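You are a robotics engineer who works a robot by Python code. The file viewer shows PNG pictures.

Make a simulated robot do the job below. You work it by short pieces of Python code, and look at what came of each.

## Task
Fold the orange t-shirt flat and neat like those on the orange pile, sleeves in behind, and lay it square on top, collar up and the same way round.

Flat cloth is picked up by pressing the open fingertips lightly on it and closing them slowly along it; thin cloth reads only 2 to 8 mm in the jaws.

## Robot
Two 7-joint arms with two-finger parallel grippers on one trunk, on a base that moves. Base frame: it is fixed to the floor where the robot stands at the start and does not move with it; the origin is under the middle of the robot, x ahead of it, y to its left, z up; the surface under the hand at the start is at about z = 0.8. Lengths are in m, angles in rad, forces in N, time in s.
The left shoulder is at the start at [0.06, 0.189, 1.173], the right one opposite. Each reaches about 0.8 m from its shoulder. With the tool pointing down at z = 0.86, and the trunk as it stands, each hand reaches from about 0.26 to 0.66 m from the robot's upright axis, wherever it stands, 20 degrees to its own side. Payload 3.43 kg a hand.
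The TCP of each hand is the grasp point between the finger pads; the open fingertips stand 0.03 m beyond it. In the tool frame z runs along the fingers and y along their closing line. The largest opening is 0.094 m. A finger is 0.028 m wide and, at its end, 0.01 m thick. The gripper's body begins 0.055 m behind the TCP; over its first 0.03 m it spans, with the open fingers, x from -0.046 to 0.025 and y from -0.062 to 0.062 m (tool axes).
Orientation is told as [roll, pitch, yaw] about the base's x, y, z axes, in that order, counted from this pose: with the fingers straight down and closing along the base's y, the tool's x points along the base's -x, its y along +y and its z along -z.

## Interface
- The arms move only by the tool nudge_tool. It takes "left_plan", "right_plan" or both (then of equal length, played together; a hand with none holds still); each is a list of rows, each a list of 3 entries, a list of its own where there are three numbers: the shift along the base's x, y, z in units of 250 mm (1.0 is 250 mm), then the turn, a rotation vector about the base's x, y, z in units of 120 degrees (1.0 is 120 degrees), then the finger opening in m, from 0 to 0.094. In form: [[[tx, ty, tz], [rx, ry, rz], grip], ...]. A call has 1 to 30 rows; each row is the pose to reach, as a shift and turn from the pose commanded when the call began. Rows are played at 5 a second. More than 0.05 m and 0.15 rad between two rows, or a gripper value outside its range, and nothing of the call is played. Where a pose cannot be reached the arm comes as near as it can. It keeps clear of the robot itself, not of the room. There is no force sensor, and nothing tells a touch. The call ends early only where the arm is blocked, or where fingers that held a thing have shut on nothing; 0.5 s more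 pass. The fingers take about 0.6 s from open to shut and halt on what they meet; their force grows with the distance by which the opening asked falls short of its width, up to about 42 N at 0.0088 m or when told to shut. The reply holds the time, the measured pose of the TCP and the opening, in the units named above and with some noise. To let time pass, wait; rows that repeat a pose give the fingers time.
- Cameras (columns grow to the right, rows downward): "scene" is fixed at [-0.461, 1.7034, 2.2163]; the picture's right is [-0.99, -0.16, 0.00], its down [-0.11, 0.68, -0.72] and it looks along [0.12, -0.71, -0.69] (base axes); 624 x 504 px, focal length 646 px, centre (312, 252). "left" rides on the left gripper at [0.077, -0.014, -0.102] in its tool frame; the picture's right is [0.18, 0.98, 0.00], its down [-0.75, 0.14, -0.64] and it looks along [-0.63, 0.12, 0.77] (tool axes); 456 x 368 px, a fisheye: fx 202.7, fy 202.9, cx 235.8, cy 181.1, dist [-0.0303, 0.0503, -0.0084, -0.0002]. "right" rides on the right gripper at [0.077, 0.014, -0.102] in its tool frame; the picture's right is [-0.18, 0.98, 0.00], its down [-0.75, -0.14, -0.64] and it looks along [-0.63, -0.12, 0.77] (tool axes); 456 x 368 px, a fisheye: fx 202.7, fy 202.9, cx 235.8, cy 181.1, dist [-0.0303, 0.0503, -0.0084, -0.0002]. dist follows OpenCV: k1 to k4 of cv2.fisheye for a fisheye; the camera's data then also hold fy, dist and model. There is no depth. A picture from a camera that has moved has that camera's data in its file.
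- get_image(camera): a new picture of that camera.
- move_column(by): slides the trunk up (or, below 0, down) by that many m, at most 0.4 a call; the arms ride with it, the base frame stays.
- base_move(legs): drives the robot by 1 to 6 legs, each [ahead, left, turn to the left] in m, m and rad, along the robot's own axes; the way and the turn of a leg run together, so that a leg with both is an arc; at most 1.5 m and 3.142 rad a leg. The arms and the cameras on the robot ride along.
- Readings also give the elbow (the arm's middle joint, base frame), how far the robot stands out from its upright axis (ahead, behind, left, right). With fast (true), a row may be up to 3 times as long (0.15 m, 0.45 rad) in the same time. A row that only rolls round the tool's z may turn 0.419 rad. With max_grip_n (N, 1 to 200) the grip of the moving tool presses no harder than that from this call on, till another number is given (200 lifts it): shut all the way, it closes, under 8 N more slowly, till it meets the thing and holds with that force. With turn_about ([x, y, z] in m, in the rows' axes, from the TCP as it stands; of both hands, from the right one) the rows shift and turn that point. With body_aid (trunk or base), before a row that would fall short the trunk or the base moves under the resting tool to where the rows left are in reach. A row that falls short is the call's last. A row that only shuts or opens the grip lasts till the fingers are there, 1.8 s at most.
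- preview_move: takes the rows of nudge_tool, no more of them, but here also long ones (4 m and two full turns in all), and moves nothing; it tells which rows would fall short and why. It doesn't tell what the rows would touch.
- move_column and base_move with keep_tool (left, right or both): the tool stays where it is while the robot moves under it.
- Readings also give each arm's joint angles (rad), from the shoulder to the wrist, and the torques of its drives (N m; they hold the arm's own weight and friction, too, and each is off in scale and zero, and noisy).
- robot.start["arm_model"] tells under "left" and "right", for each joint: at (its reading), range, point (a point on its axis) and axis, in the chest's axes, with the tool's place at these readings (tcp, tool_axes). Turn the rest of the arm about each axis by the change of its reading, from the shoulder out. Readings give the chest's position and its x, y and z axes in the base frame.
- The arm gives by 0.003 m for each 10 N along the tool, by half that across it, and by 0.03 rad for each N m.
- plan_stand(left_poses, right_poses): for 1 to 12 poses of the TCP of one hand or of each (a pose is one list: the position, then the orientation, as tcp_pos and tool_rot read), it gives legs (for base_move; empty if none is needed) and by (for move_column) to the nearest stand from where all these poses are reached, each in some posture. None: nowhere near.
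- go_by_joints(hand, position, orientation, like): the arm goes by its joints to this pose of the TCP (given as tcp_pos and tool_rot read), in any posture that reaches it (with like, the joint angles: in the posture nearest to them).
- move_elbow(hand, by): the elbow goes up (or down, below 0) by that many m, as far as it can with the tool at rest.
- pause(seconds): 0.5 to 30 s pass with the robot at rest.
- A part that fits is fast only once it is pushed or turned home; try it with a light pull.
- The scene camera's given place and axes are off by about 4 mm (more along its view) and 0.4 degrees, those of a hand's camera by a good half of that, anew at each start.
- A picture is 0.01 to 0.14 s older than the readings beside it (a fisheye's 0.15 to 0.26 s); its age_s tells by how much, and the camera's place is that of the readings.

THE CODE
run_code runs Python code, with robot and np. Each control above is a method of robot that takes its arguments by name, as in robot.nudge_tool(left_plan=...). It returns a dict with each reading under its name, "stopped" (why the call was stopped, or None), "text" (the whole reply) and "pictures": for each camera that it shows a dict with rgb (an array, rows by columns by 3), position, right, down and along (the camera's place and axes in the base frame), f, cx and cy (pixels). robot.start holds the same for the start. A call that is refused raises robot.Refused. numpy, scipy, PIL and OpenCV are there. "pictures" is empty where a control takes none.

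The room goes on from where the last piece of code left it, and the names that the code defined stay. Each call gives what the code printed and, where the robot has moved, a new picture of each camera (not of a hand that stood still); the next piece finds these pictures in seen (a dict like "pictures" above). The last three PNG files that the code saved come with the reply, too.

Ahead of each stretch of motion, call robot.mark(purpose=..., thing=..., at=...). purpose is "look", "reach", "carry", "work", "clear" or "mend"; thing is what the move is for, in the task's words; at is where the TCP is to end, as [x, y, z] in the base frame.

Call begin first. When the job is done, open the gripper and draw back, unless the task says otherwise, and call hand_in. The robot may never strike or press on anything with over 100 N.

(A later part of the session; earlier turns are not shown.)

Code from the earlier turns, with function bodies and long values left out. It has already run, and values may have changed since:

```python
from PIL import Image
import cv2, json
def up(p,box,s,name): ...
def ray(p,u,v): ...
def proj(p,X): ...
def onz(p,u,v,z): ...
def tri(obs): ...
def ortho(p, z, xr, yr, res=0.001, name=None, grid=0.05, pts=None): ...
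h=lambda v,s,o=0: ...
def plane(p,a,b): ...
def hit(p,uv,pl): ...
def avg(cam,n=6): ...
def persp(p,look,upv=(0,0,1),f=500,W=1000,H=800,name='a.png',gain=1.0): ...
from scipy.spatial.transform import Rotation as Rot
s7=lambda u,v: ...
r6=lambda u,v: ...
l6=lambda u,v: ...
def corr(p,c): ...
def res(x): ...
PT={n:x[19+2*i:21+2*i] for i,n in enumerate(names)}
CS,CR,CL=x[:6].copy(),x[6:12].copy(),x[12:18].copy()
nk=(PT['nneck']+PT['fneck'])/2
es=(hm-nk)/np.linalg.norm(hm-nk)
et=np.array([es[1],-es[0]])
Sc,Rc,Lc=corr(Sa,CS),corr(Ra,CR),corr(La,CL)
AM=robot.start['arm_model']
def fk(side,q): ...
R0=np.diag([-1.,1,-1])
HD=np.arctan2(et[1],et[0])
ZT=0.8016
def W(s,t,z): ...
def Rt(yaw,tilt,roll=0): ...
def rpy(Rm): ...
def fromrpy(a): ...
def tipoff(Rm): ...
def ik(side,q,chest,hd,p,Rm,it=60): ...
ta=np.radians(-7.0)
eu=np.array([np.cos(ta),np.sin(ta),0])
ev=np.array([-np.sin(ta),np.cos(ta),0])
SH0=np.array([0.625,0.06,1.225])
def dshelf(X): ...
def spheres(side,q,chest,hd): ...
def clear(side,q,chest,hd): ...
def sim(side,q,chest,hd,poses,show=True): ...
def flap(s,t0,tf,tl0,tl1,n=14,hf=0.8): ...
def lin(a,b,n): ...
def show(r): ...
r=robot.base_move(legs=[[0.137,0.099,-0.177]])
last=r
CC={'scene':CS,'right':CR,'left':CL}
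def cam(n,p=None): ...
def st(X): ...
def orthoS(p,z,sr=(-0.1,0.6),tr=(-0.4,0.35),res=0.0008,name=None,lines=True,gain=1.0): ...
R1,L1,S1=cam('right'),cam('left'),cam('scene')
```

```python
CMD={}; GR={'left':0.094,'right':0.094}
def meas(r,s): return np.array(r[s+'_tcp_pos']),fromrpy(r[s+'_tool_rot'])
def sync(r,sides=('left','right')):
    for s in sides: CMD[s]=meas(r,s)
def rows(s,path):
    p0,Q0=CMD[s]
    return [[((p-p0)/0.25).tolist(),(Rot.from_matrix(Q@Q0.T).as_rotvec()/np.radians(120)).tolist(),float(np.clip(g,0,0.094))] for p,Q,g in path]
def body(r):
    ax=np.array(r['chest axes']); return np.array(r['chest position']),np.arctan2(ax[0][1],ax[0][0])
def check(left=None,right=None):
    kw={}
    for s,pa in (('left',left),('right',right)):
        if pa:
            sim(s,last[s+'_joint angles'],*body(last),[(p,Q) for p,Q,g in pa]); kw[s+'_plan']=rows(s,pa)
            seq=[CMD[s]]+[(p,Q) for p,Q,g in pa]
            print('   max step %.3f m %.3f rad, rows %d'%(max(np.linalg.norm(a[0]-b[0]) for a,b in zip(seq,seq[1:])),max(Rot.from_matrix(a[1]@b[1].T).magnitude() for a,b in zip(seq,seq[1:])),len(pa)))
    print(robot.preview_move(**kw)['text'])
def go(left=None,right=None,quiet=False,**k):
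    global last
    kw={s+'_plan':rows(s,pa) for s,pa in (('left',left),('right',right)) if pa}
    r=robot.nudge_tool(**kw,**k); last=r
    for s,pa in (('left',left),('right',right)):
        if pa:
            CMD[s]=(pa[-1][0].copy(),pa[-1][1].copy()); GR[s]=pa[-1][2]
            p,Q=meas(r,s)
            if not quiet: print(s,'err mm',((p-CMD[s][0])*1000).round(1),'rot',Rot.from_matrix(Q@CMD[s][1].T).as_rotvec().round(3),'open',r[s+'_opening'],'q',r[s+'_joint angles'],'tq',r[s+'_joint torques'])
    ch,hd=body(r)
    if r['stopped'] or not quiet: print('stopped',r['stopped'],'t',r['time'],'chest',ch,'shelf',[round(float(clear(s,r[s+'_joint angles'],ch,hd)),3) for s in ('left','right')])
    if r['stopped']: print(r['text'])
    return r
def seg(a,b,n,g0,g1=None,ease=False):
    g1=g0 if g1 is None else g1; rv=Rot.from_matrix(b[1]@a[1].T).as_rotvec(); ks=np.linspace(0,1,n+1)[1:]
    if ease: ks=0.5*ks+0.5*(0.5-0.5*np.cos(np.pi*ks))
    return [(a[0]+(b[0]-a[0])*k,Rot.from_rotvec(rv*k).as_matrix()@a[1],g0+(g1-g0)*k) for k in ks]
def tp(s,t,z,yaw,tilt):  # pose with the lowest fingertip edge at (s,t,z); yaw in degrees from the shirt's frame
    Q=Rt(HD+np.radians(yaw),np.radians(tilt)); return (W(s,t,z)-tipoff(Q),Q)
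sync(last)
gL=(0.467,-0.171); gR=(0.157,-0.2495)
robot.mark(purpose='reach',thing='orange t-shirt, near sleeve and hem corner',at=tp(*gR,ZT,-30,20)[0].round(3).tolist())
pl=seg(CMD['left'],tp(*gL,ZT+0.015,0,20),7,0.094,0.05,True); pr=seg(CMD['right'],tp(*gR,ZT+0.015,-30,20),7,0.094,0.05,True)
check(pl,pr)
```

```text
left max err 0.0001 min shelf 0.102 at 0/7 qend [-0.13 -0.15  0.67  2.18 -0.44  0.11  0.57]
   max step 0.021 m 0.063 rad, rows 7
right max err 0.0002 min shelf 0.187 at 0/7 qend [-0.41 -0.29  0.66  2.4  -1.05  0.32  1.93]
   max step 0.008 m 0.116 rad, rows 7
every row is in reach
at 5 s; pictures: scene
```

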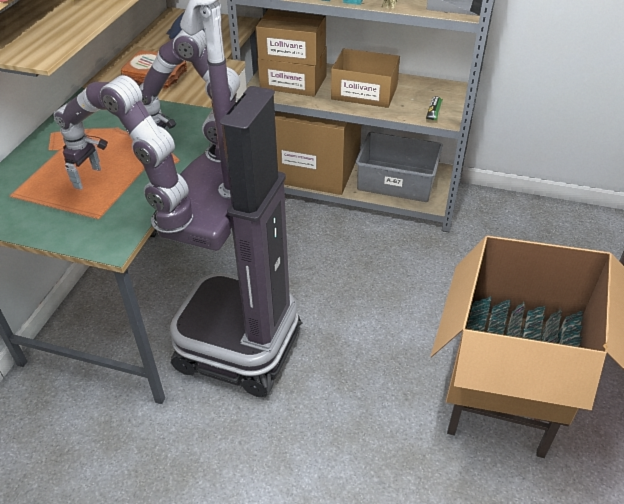

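```python
gL=(0.467,-0.173); gR=(0.156,-0.251)
pl=seg(CMD['left'],tp(*gL,ZT+0.012,0,10),7,0.094,0.05,True); pr=seg(CMD['right'],tp(*gR,ZT+0.012,-30,10),7,0.094,0.05,True)
r=go(pl,pr)
up(seen['right'],(130,60,350,230),5,'a.png'); up(seen['left'],(130,60,350,230),5,'b.png')
```

```text
left err mm [-1.   0.3  1.2] rot [-0.003  0.002 -0.002] open 0.0498 q [-0.113, 0.047, 0.469, 2.159, -0.056, 0.293, 0.164] tq [0.17, -7.18, -7.05, -2.99, 0.0, -0.16, 0.04]
right err mm [-1.8  0.   0.1] rot [-0.002 -0.003  0.   ] open 0.05 q [-0.251, -0.208, 0.606, 2.346, -0.438, 0.297, 1.187] tq [-0.07, -4.9, -6.88, -2.67, 0.05, -0.06, 0.06]
stopped None t 7.2 chest [0.1471 0.0862 0.9954] shelf [0.191, 0.24]
at 7 s; pictures: scene, right, left, a.png, b.png
```

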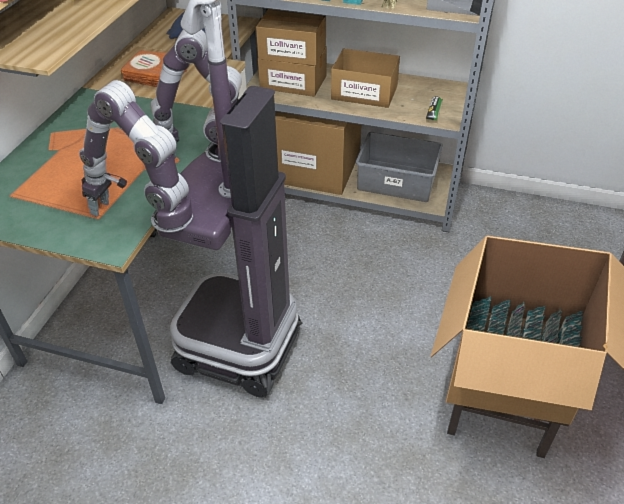

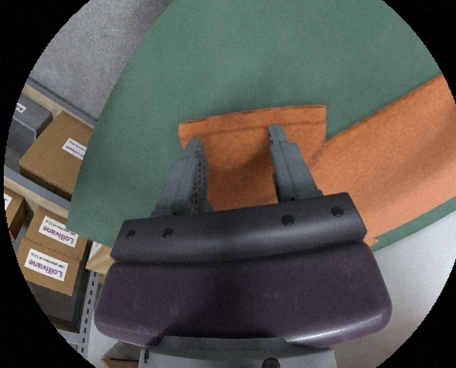

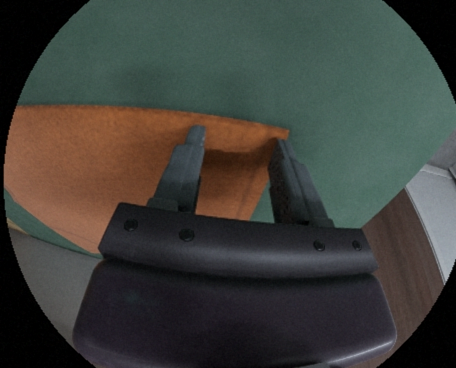

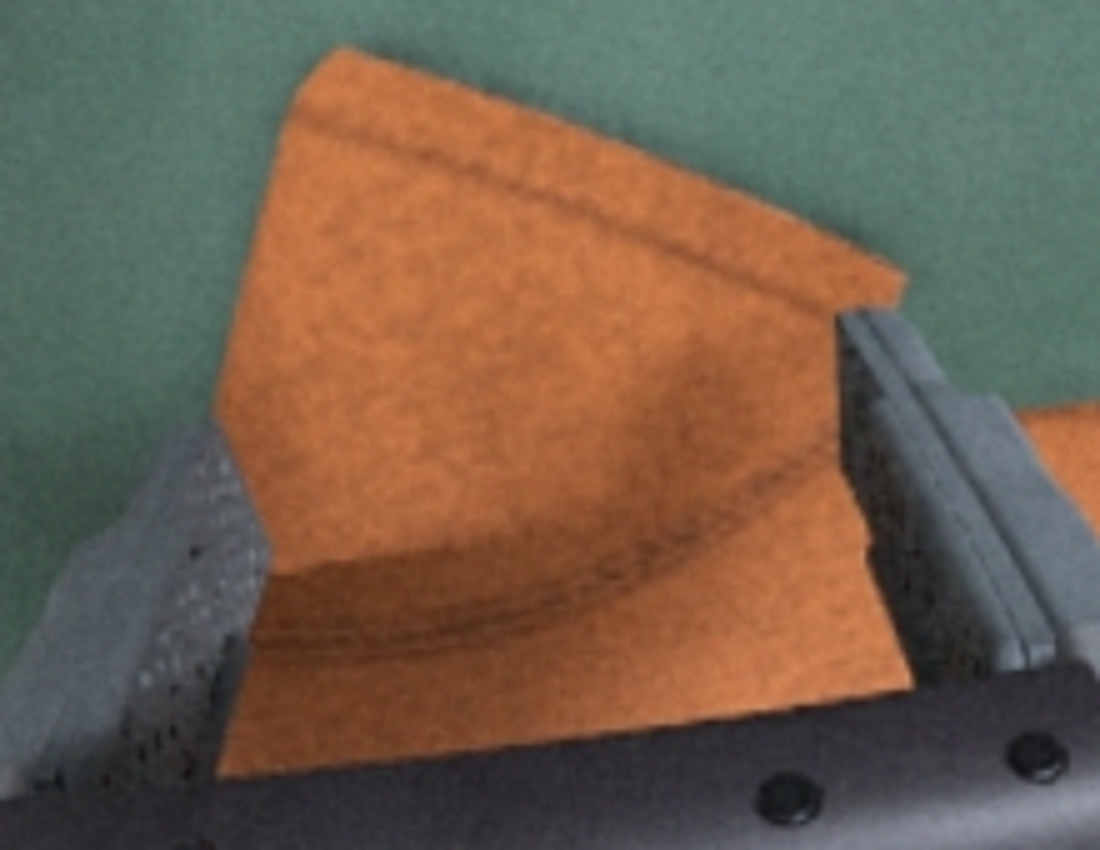

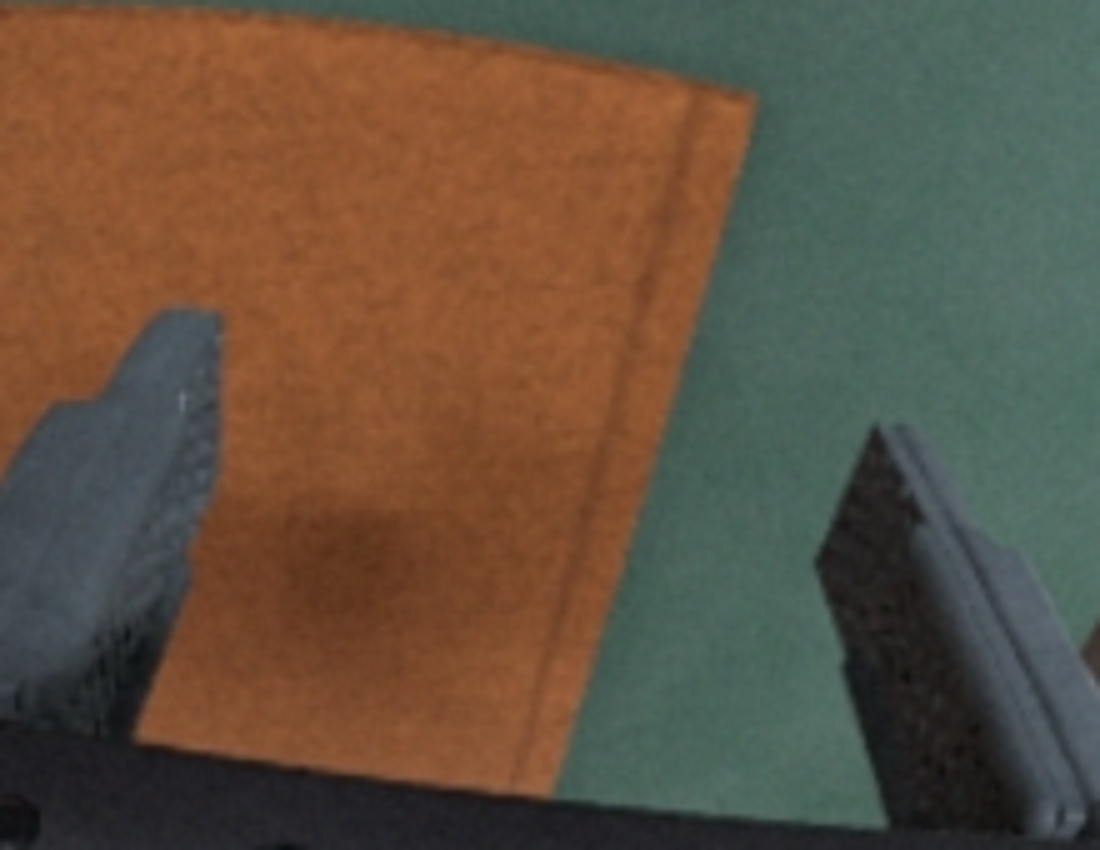

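```python
R2,L2=cam('right',avg('right',4)),cam('left',avg('left',4)); S2=cam('scene',avg('scene',8))
up(R2,(150,80,350,220),6,'a.png'); up(L2,(150,80,350,220),6,'b.png'); up(S2,(110,40,180,95),16,'c.png')
print(st(onz(R2,179,124,ZT+0.003)),st(onz(R2,326,105,ZT+0.003)),st(onz(L2,289,129,ZT+0.003)))
print(tri([(R2,179,124),(R1,199,68),(Rc,*r6(430,95))]),tri([(L2,289,129),(L1,281,79),(Lc,*l6(1228,572))]))
```

```text
[ 0.12320457 -0.28209842] [ 0.22240074 -0.22050591] [ 0.50537667 -0.17926101]
(array([ 0.3577, -0.1395,  0.8032]), [[2.3, -0.9], [-3.3, -1.3], [0.5, 0.6]]) (array([0.5235, 0.217 , 0.8044]), [[-0.8, -1.5], [-0.6, -0.8], [0.5, 0.9]])
at 7 s; pictures: a.png, b.png, c.png
```

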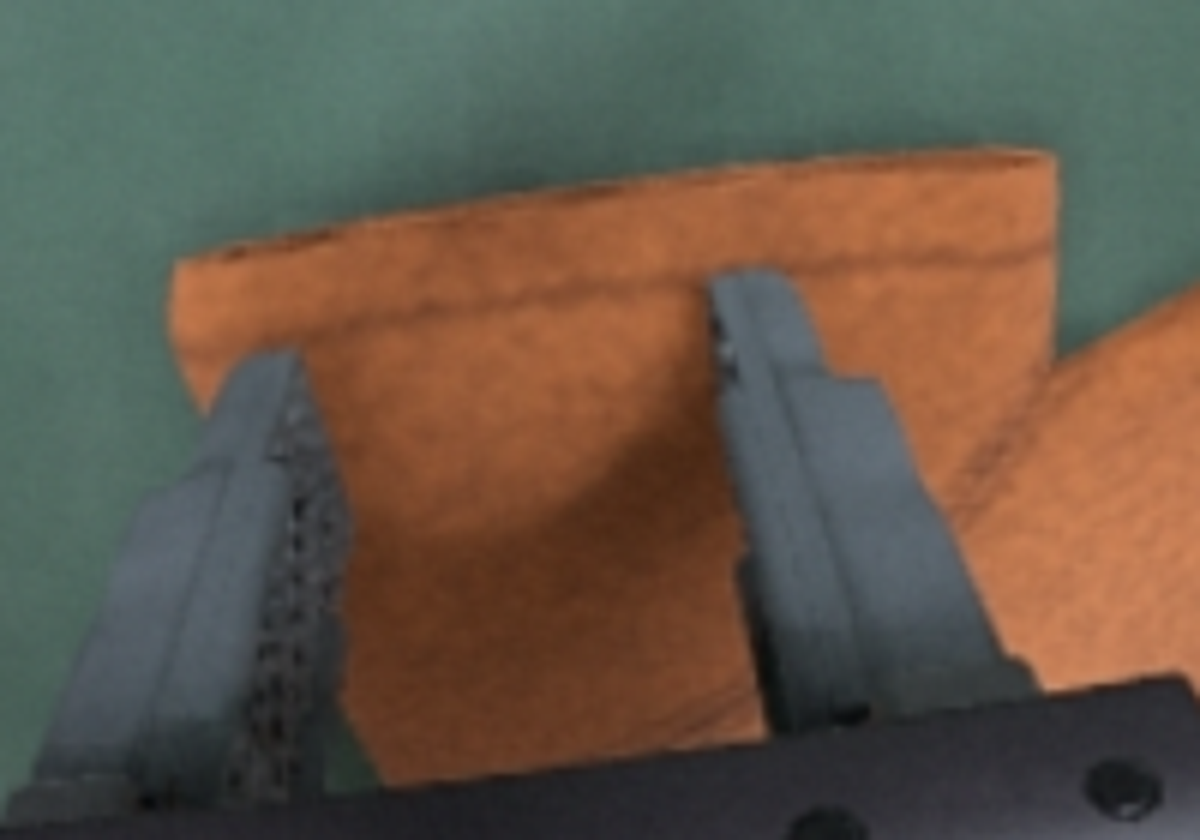

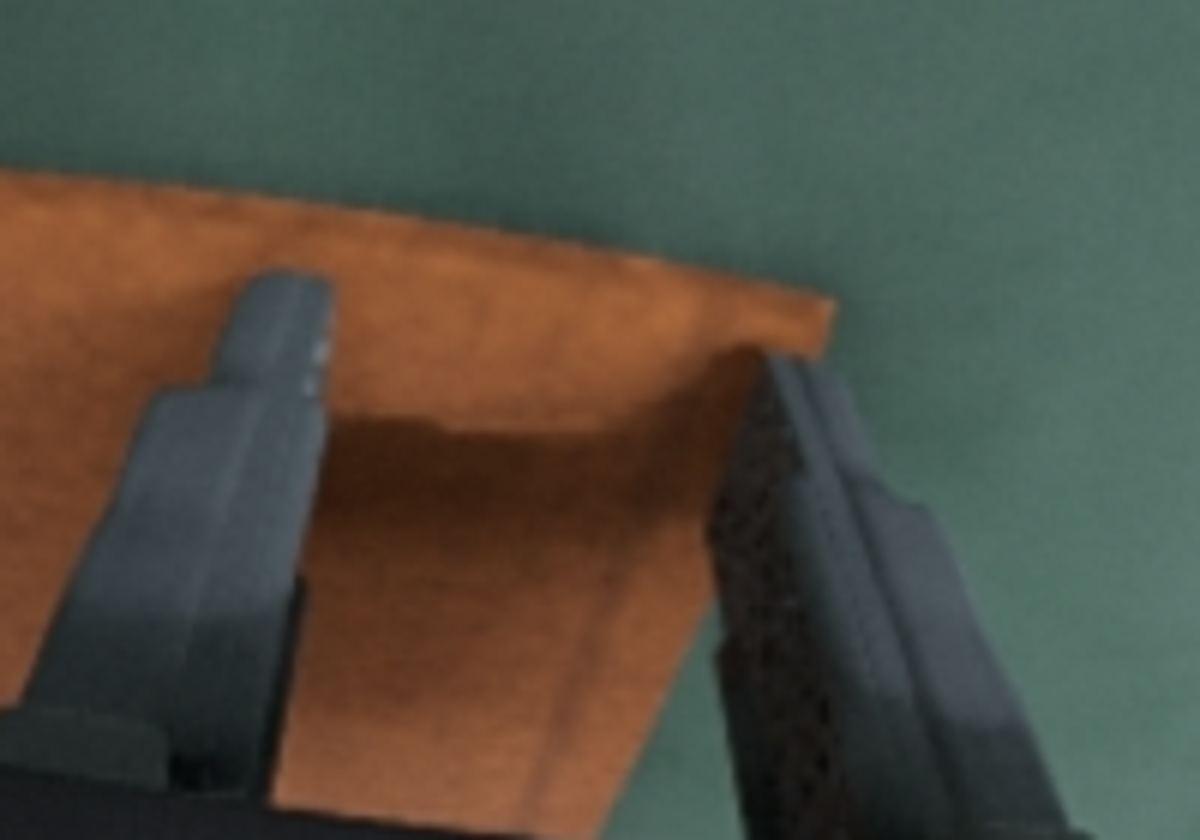

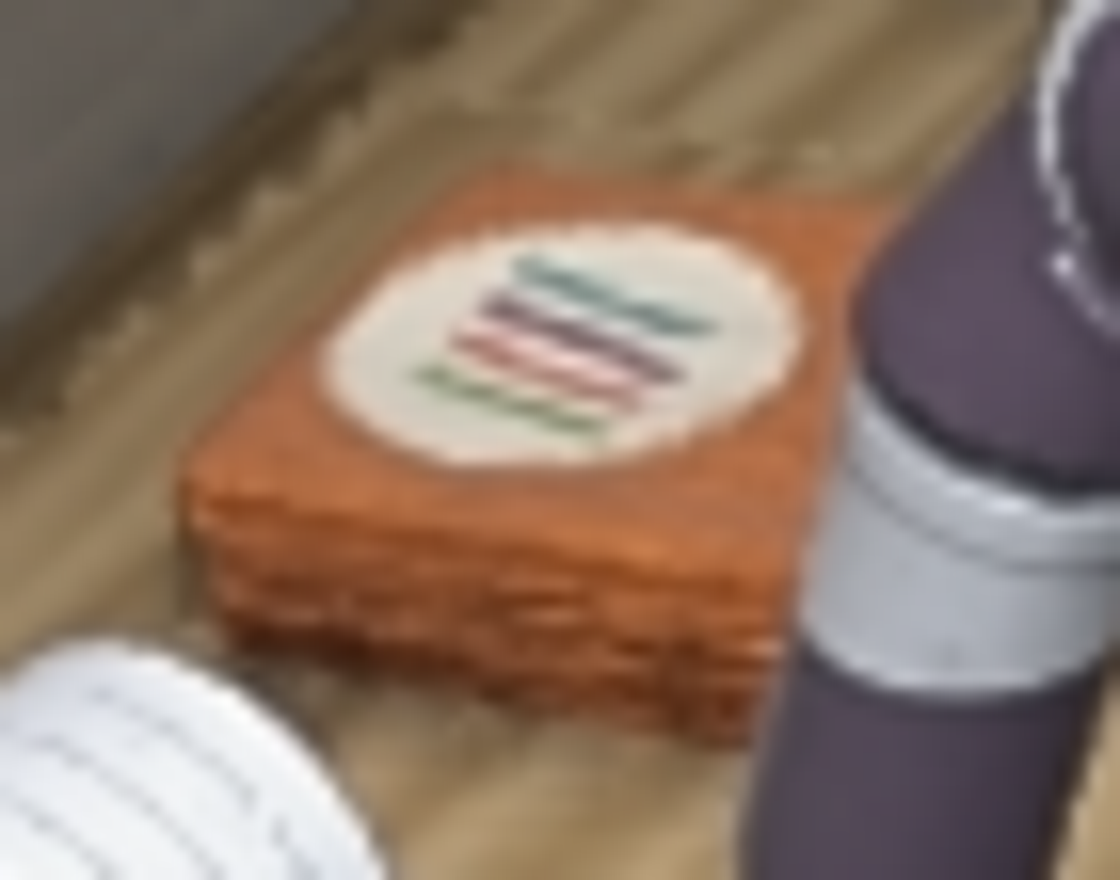

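```python
for z in (0.845,0.86):
    a=onz(S2,h(185,16,110),h(485,16,40),z); b=onz(S2,h(500,16,110),h(168,16,40),z); c=onz(S2,h(770,16,110),h(585,16,40),z); print(z,a.round(3),b.round(3),c.round(3),np.linalg.norm(a-b))
gL=(0.467,-0.171); gR=(0.154,-0.253)
pl=seg(CMD['left'],tp(*gL,ZT-0.003,0,10),3,0.05,ease=True); pr=seg(CMD['right'],tp(*gR,ZT-0.003,-30,10),3,0.05,ease=True)
r=go(pl,pr)
```

```text
0.845 [ 0.791 -0.691  0.845] [ 0.771 -0.879  0.845] [ 0.615 -0.663  0.845] 0.18944515254192257
0.86 [ 0.777 -0.664  0.86 ] [ 0.758 -0.851  0.86 ] [ 0.604 -0.637  0.86 ] 0.18737417571705173
left err mm [-1.9 -0.   7. ] rot [ 0.003  0.001 -0.001] open 0.0498 q [-0.117, 0.061, 0.517, 2.126, -0.086, 0.269, 0.195] tq [-0.09, -3.73, -3.62, -1.3, 0.23, -0.16, 0.04]
right err mm [-2.  -0.1  2.4] rot [-0.004 -0.004  0.   ] open 0.05 q [-0.243, -0.185, 0.656, 2.334, -0.541, 0.241, 1.286] tq [-0.69, -4.2, -4.92, -1.16, 0.12, -0.13, 0.13]
stopped None t 8.2 chest [0.1459 0.0864 0.9966] shelf [0.191, 0.242]
at 8 s; pictures: scene, right, left
```

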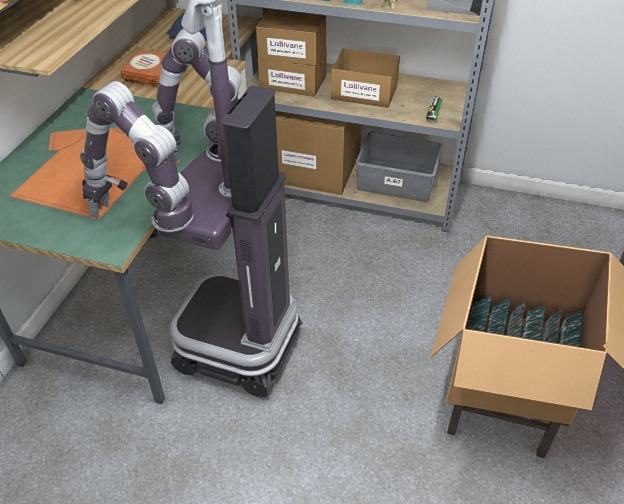

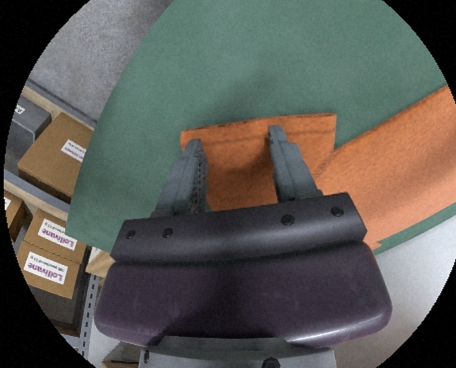

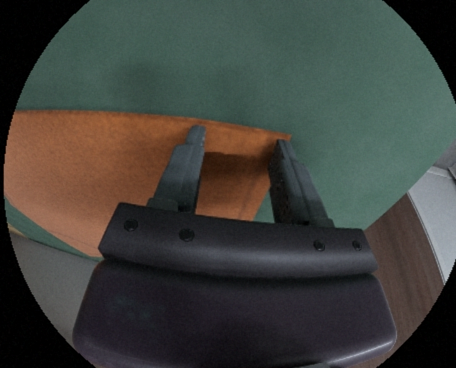

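```python
robot.mark(purpose='work',thing='orange t-shirt, fold the near side in',at=W(0.16,0.055,0.85).round(3).tolist())
def pinch(s,end,g0,n=6):
    pa=seg(CMD[s],end,n,g0,0.013); return pa+[(end[0],end[1],0.0)]
pl=pinch('left',tp(0.451,-0.171,ZT-0.001,0,10),0.05); pr=pinch('right',tp(0.161,-0.249,ZT-0.003,-30,10),0.05)
r=go(pl,pr)
pl=seg(CMD['left'],tp(0.453,-0.166,ZT+0.028,0,10),3,0.0); pr=seg(CMD['right'],tp(0.161,-0.243,ZT+0.040,-26,10),3,0.0)
r=go(pl,pr)
```

```text
left err mm [-0.9  1.4  4.9] rot [ 0.001 -0.004 -0.003] open 0.0047 q [-0.171, 0.059, 0.52, 2.117, -0.119, 0.271, 0.279] tq [-1.45, -3.82, -3.94, -1.24, 0.4, -0.22, 0.09]
right err mm [-2.7  0.   2.5] rot [-0.004 -0.004  0.002] open 0.0045 q [-0.274, -0.176, 0.656, 2.316, -0.531, 0.255, 1.304] tq [-0.51, -4.07, -5.77, -1.99, 0.13, -0.17, 0.12]
stopped None t 14.7 chest [0.1463 0.0868 0.9961] shelf [0.186, 0.239]
left err mm [-1.4 -0.8  1.1] rot [-0.002  0.001 -0.002] open 0.0047 q [-0.164, 0.023, 0.464, 2.115, -0.073, 0.367, 0.229] tq [0.07, -6.72, -6.97, -3.25, -0.07, -0.22, 0.08]
right err mm [-1.4  0.5  1.1] rot [-0.002 -0.005 -0.003] open 0.0045 q [-0.262, -0.178, 0.431, 2.389, -0.321, 0.38, 1.009] tq [-0.32, -4.39, -6.12, -3.28, -0.07, -0.05, 0.12]
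stopped None t 15.8 chest [0.1472 0.0861 0.9963] shelf [0.178, 0.225]
at 16 s; pictures: scene, right, left
```

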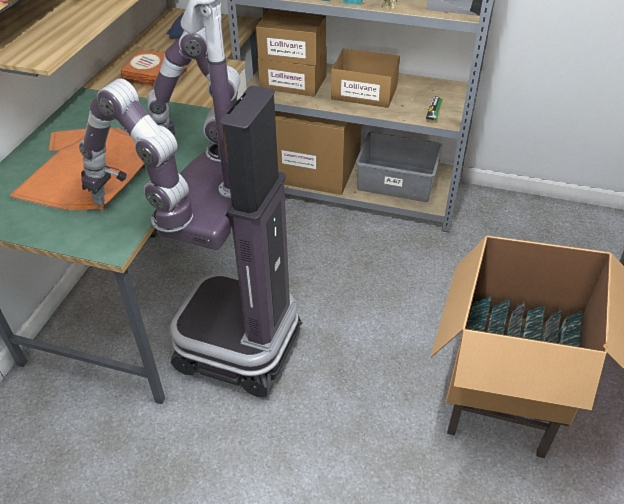

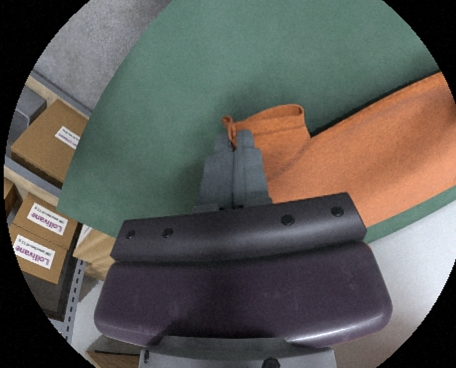

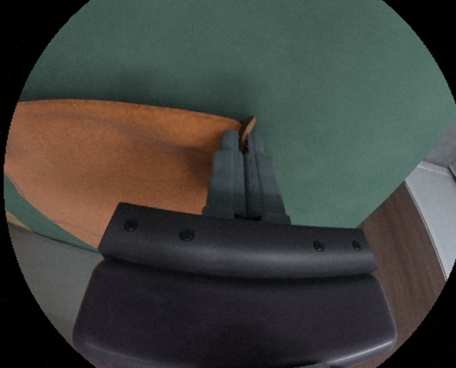

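```python
up(seen['right'],(170,80,370,220),6,'a.png'); up(seen['left'],(130,70,330,210),6,'b.png'); up(seen['scene'],(0,110,200,230),6,'c.png')
```

```text
at 16 s; pictures: a.png, b.png, c.png
```

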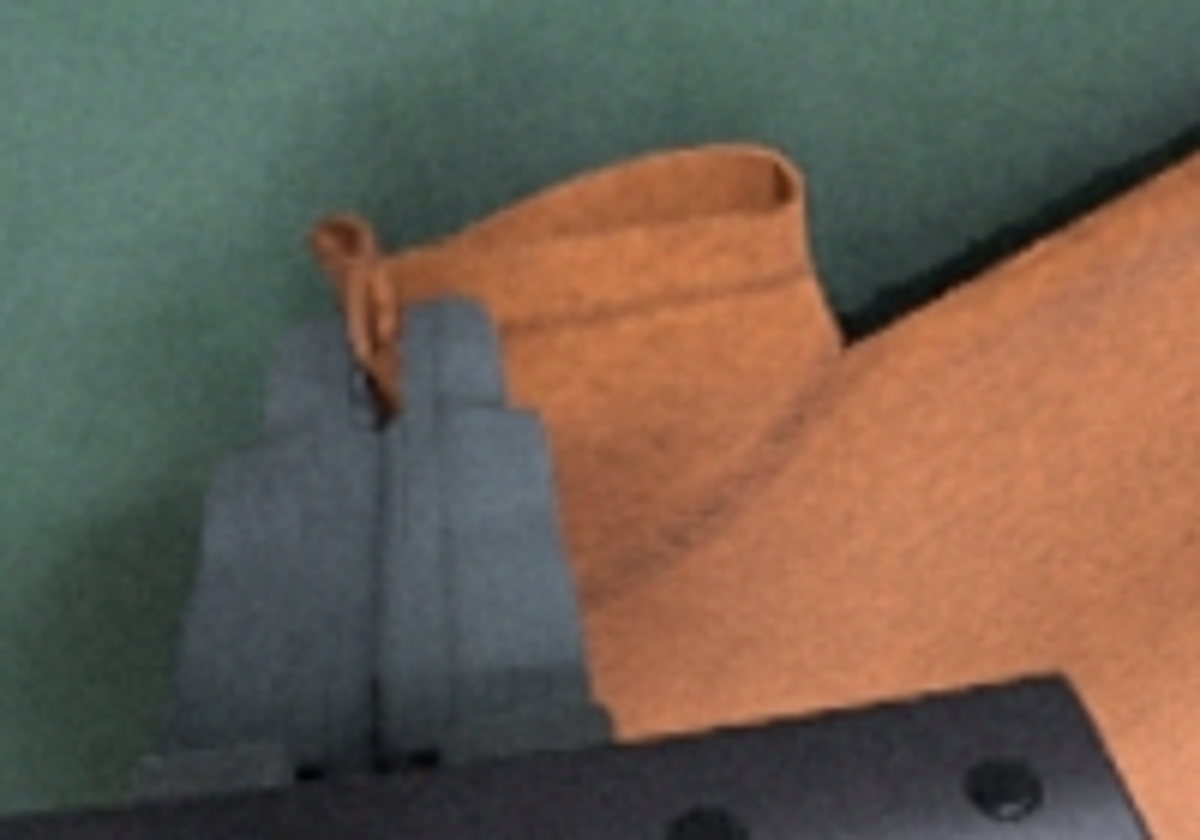

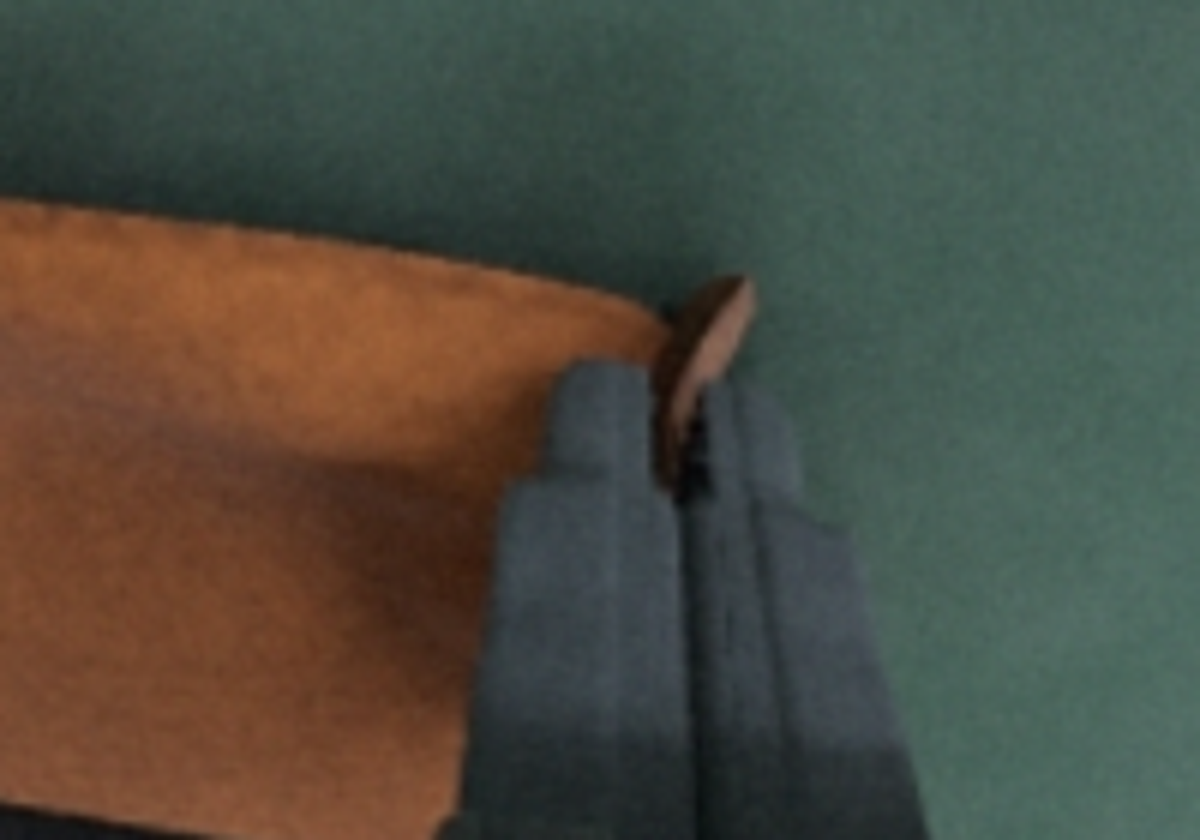

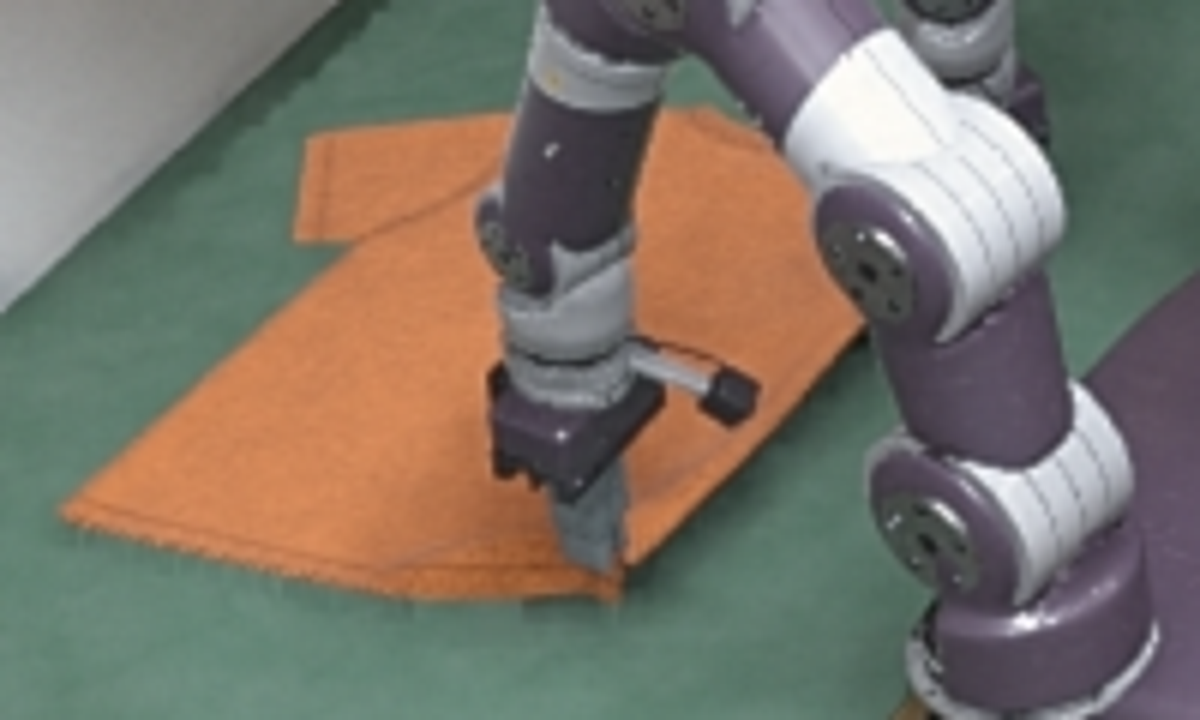

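```python
def arc(s0,s1,t0,t1,hgt,zend,y0,y1,tl0,tl1,a0,n,a1=np.pi):
    out=[]
    for k in np.linspace(0,1,n+1)[1:]:
        a=a0+(a1-a0)*k; f=(1-np.cos(a))/2; kk=(a-a0)/(np.pi-a0)
        out.append((*tp(s0+(s1-s0)*f,t0+(t1-t0)*f,ZT+zend*f+hgt*np.sin(a),y0+(y1-y0)*kk,tl0+(tl1-tl0)*kk),0.0))
    return out
pl=arc(0.453,0.456,-0.171,-0.058,0.046,0.018,0,10,10,10,0.55,13)
pr=arc(0.161,0.158,-0.249,0.020,0.100,0.020,-26,-10,10,16,0.38,13)
check(pl,pr)
```

```text
left max err 0.0002 min shelf 0.114 at 9/13 qend [-0.12  0.36  0.37  1.72 -0.1   0.52  0.38]
   max step 0.012 m 0.013 rad, rows 13
right max err 0.0000 min shelf 0.051 at 9/13 qend [-0.11  0.58  0.22  1.55 -0.15  0.53  0.4 ]
   max step 0.028 m 0.023 rad, rows 13
every row is in reach
at 16 s; pictures: scene
```

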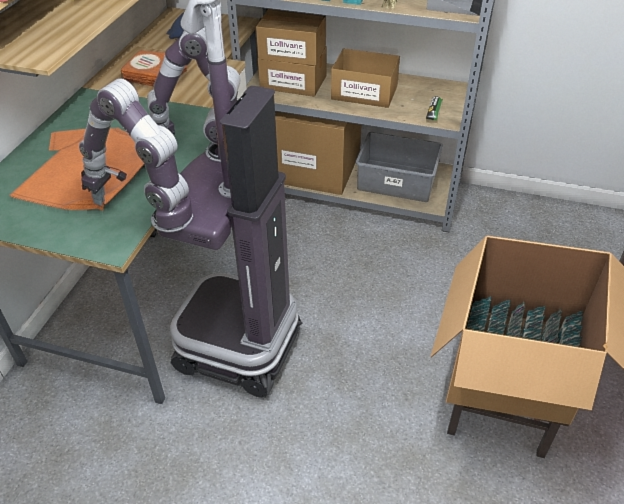

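```python
r=go(pl,pr)
def look(n=3,z=None,sr=(-0.1,0.6),tr=(-0.3,0.32),save=True,lines=True):
    ps=[cam(c,avg(c,n)) for c in ('right','left','scene')]
    if save:
        for p,nm in zip(ps,'abc'): orthoS(p,ZT+0.005 if z is None else z,sr,tr,name=nm+'.png',gain=1.15,lines=lines)
    return ps
R3,L3,S3=look()
```

```text
left err mm [-0.5 -0.3  0.6] rot [ 0.004 -0.003 -0.002] open 0.0047 q [-0.124, 0.346, 0.379, 1.73, -0.11, 0.52, 0.387] tq [0.28, -11.08, -8.42, -3.64, -0.04, -0.06, 0.06]
right err mm [-1.9 -0.4  0.1] rot [ 0.001 -0.004 -0.001] open 0.0045 q [-0.105, 0.545, 0.25, 1.56, -0.152, 0.518, 0.401] tq [-0.25, -14.48, -10.07, -4.43, -0.01, -0.25, 0.12]
stopped None t 19.5 chest [0.1484 0.0859 0.9963] shelf [0.117, 0.072]
at 20 s; pictures: scene, right, left, a.png, b.png, c.png
```

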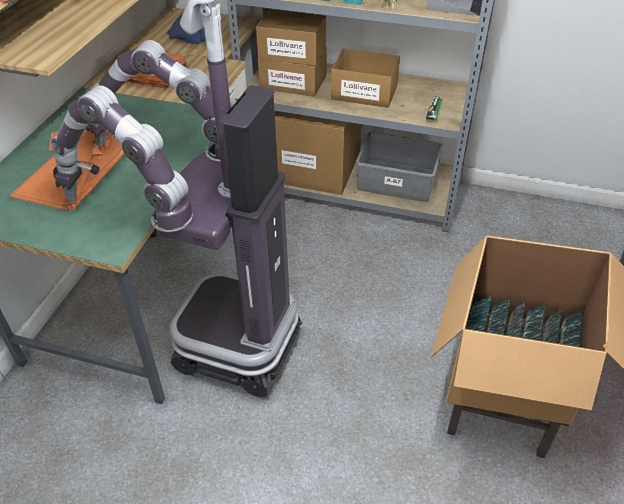

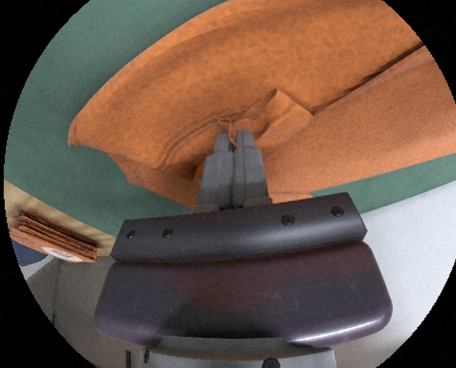

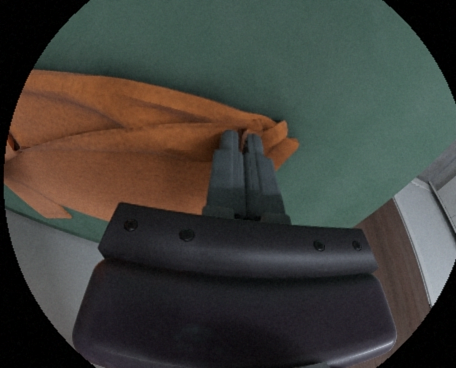

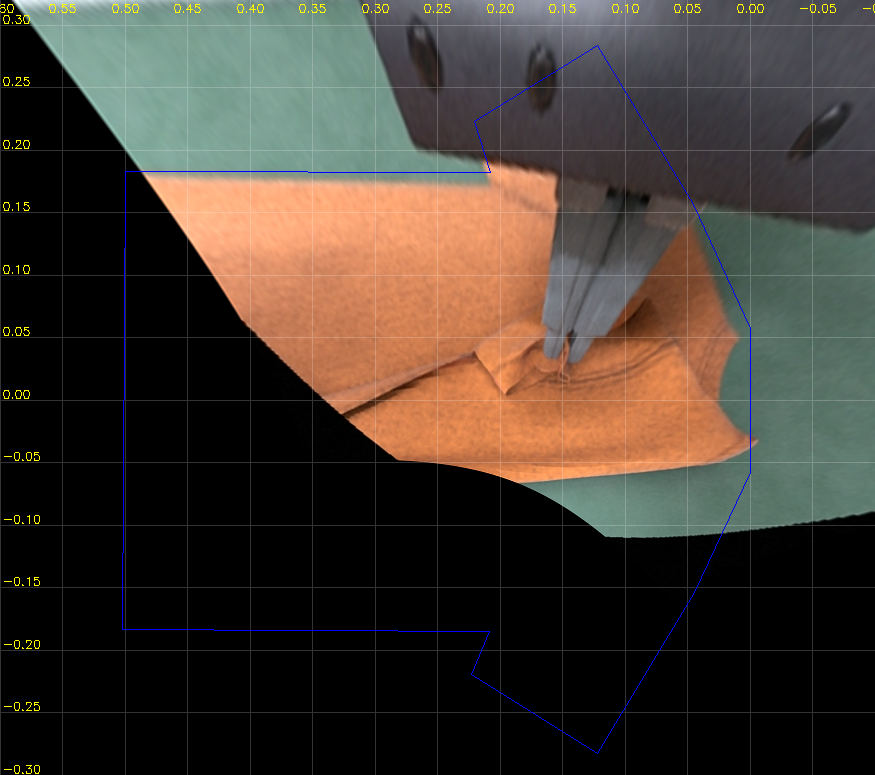

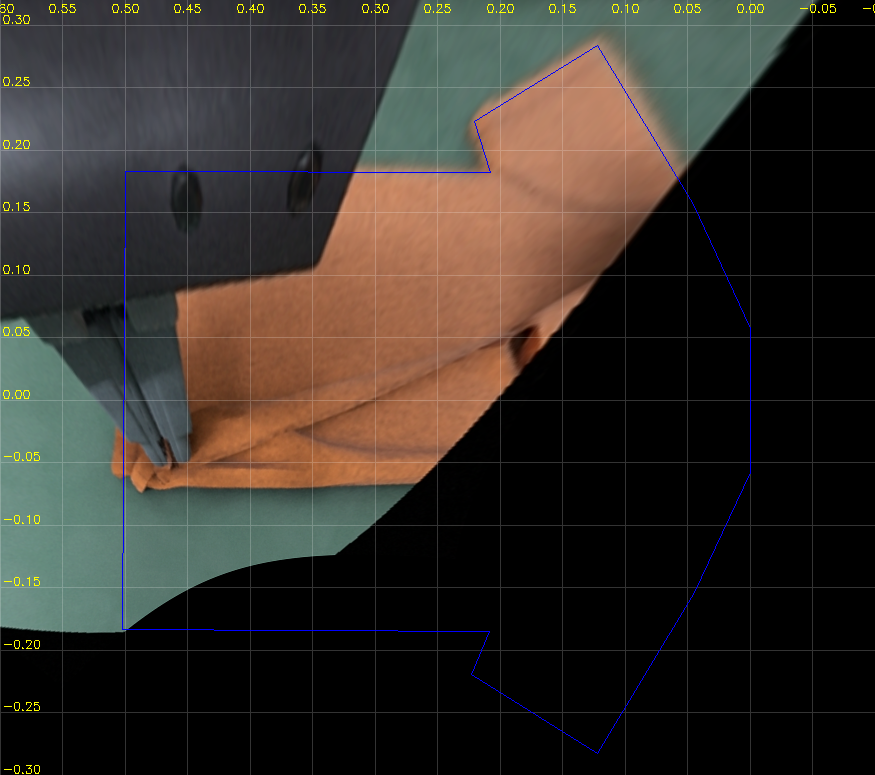

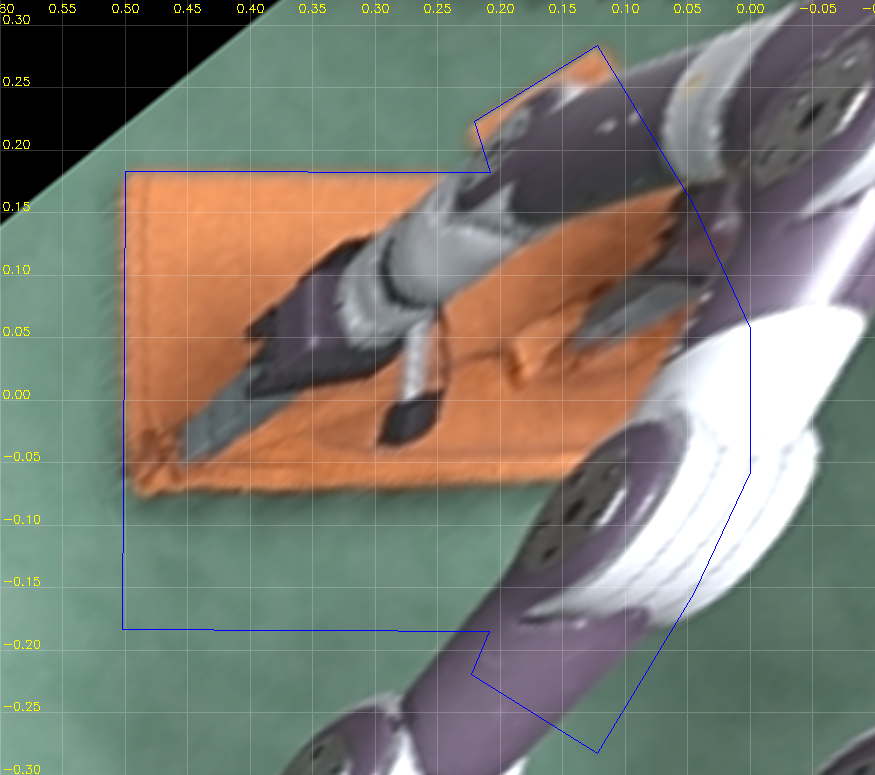

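```python
up(R3,(50,0,456,230),3,'a.png'); up(L3,(0,50,330,230),4,'b.png'); up(S3,(0,110,160,220),8,'c.png')
```

```text
at 20 s; pictures: a.png, b.png, c.png
```

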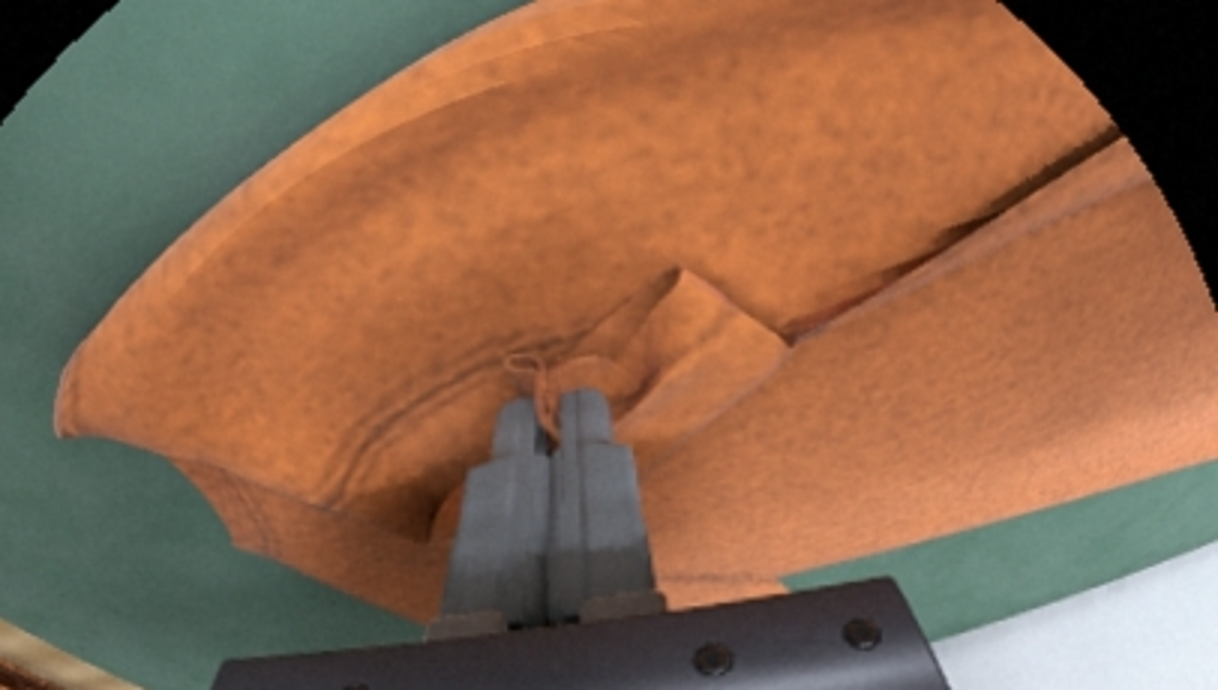

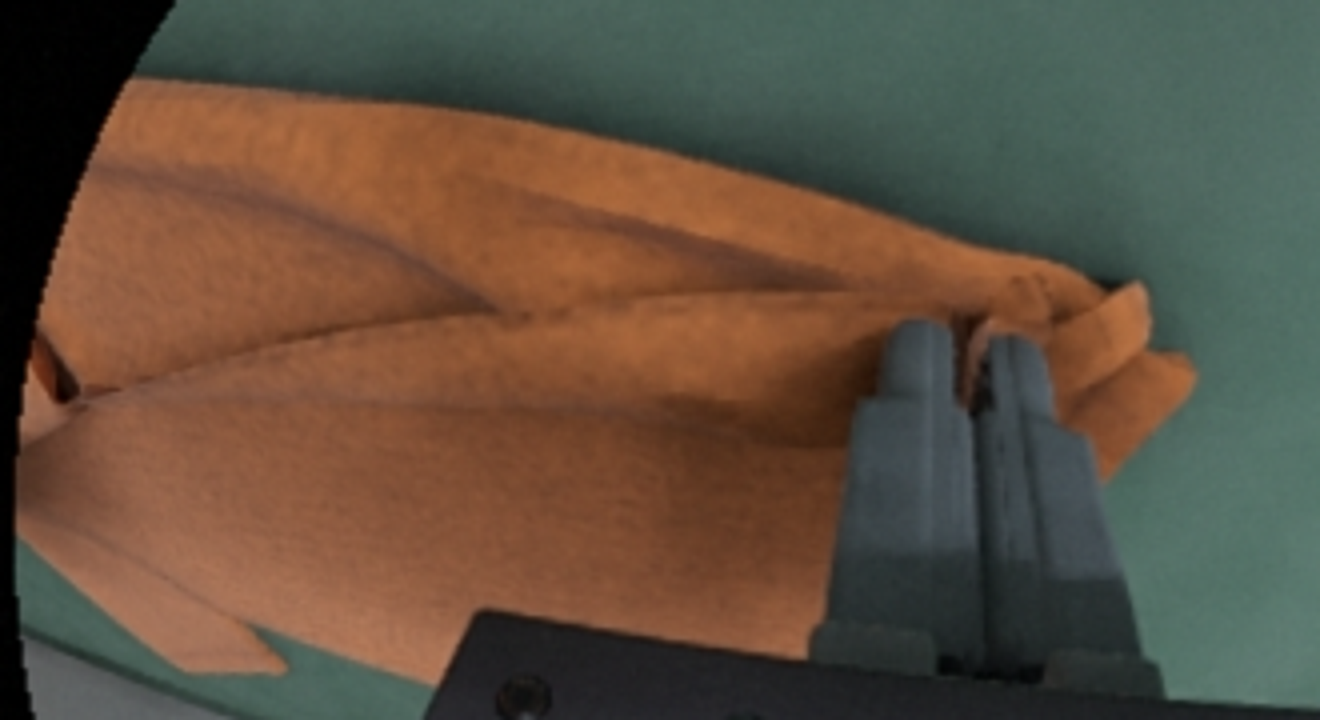

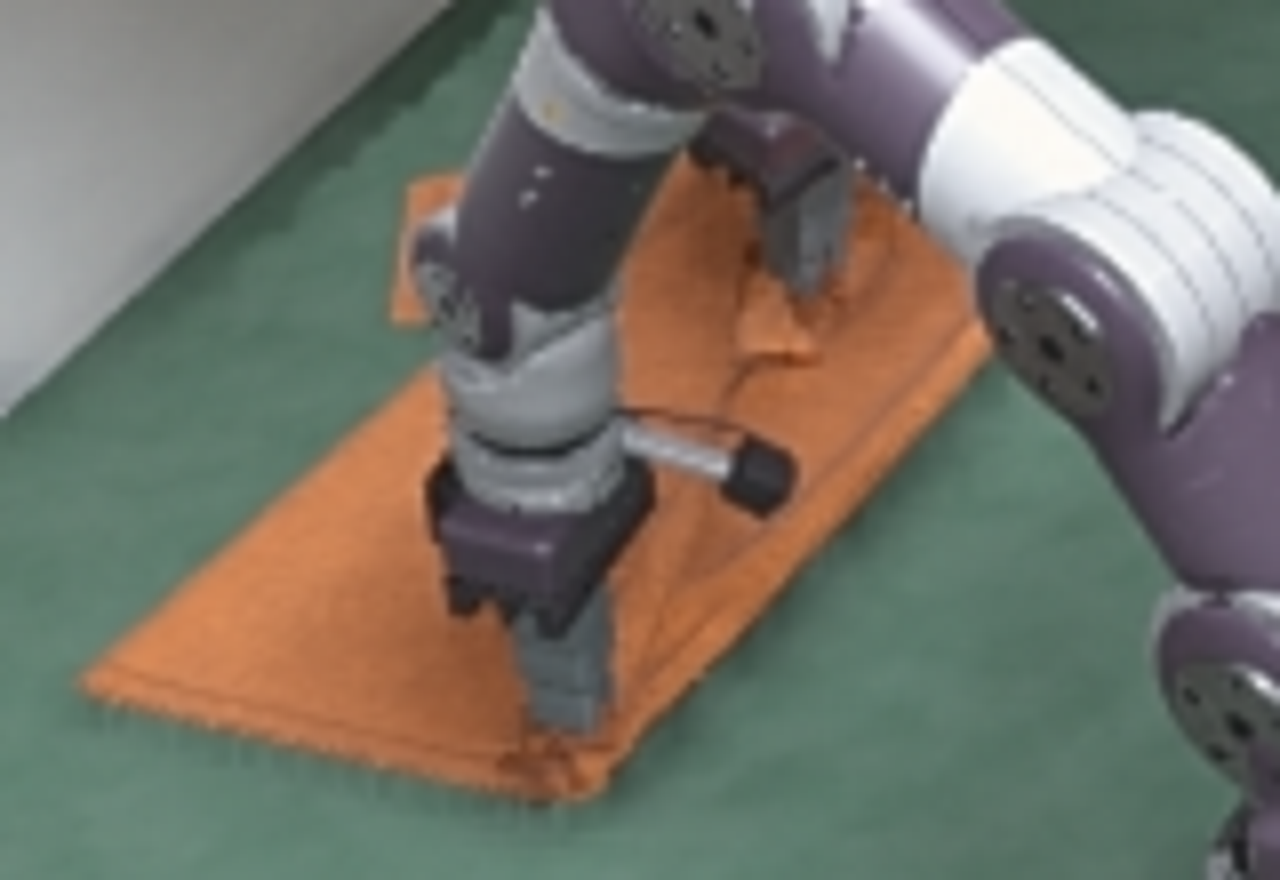

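```python
from scipy.interpolate import PchipInterpolator
def fp(s,t,z,spin,tilt,az=0):  # fingertip centre at (s,t,z above table); tilt towards azimuth az; spin = turn about the tool (ccw from above)
    Q=Rt(HD+np.radians(az),np.radians(tilt),-np.radians(spin-az)); return (W(s,t,ZT+z)-0.03*Q[:,2],Q)
def state(side):
    p,Q=CMD[side]; X=p+0.03*Q[:,2]; zt=Q[:,2]; tilt=np.degrees(np.arccos(-zt[2])); az=np.degrees(np.arctan2(zt[1],zt[0])-HD) if tilt>0.5 else 0
    Q0=Rt(HD+np.radians(az),np.radians(tilt)); roll=Rot.from_matrix(Q0.T@Q).as_rotvec()[2]
    return np.array([*st(X),X[2]-ZT,az-np.degrees(roll),tilt,az,GR[side]])
def keys(side,ks,ns):
    K=np.vstack([state(side)]+[np.array(k,float) for k in ks]); T=np.r_[0,np.cumsum(ns)]
    V=PchipInterpolator(T,K)(np.arange(1,T[-1]+1))
    return [(*fp(*v[:6]),v[6]) for v in V]
print(state('left').round(3),state('right').round(3))
pl=keys('left',[(0.462,-0.072,0.066,55,10,0,0),(0.464,-0.112,0.042,75,10,0,0)],[7,4])
pr=keys('right',[(0.145,-0.058,0.150,-55,18,0,0),(0.135,-0.125,0.104,-75,14,0,0)],[7,4])
check(pl,pr)
```

```text
[ 0.458 -0.044  0.02  10.    10.    10.     0.   ] [  0.156   0.033   0.024 -10.     16.    -10.      0.   ]
left max err 0.0002 min shelf 0.112 at 2/11 qend [-0.11  0.11  0.43  1.97 -0.04  0.46  1.45]
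   max step 0.015 m 0.126 rad, rows 11
right max err 0.0002 min shelf 0.038 at 4/11 qend [-0.05 -0.03  0.29  2.09 -0.02  0.54  1.38]
   max step 0.036 m 0.128 rad, rows 11
every row is in reach
at 20 s; pictures: scene
```

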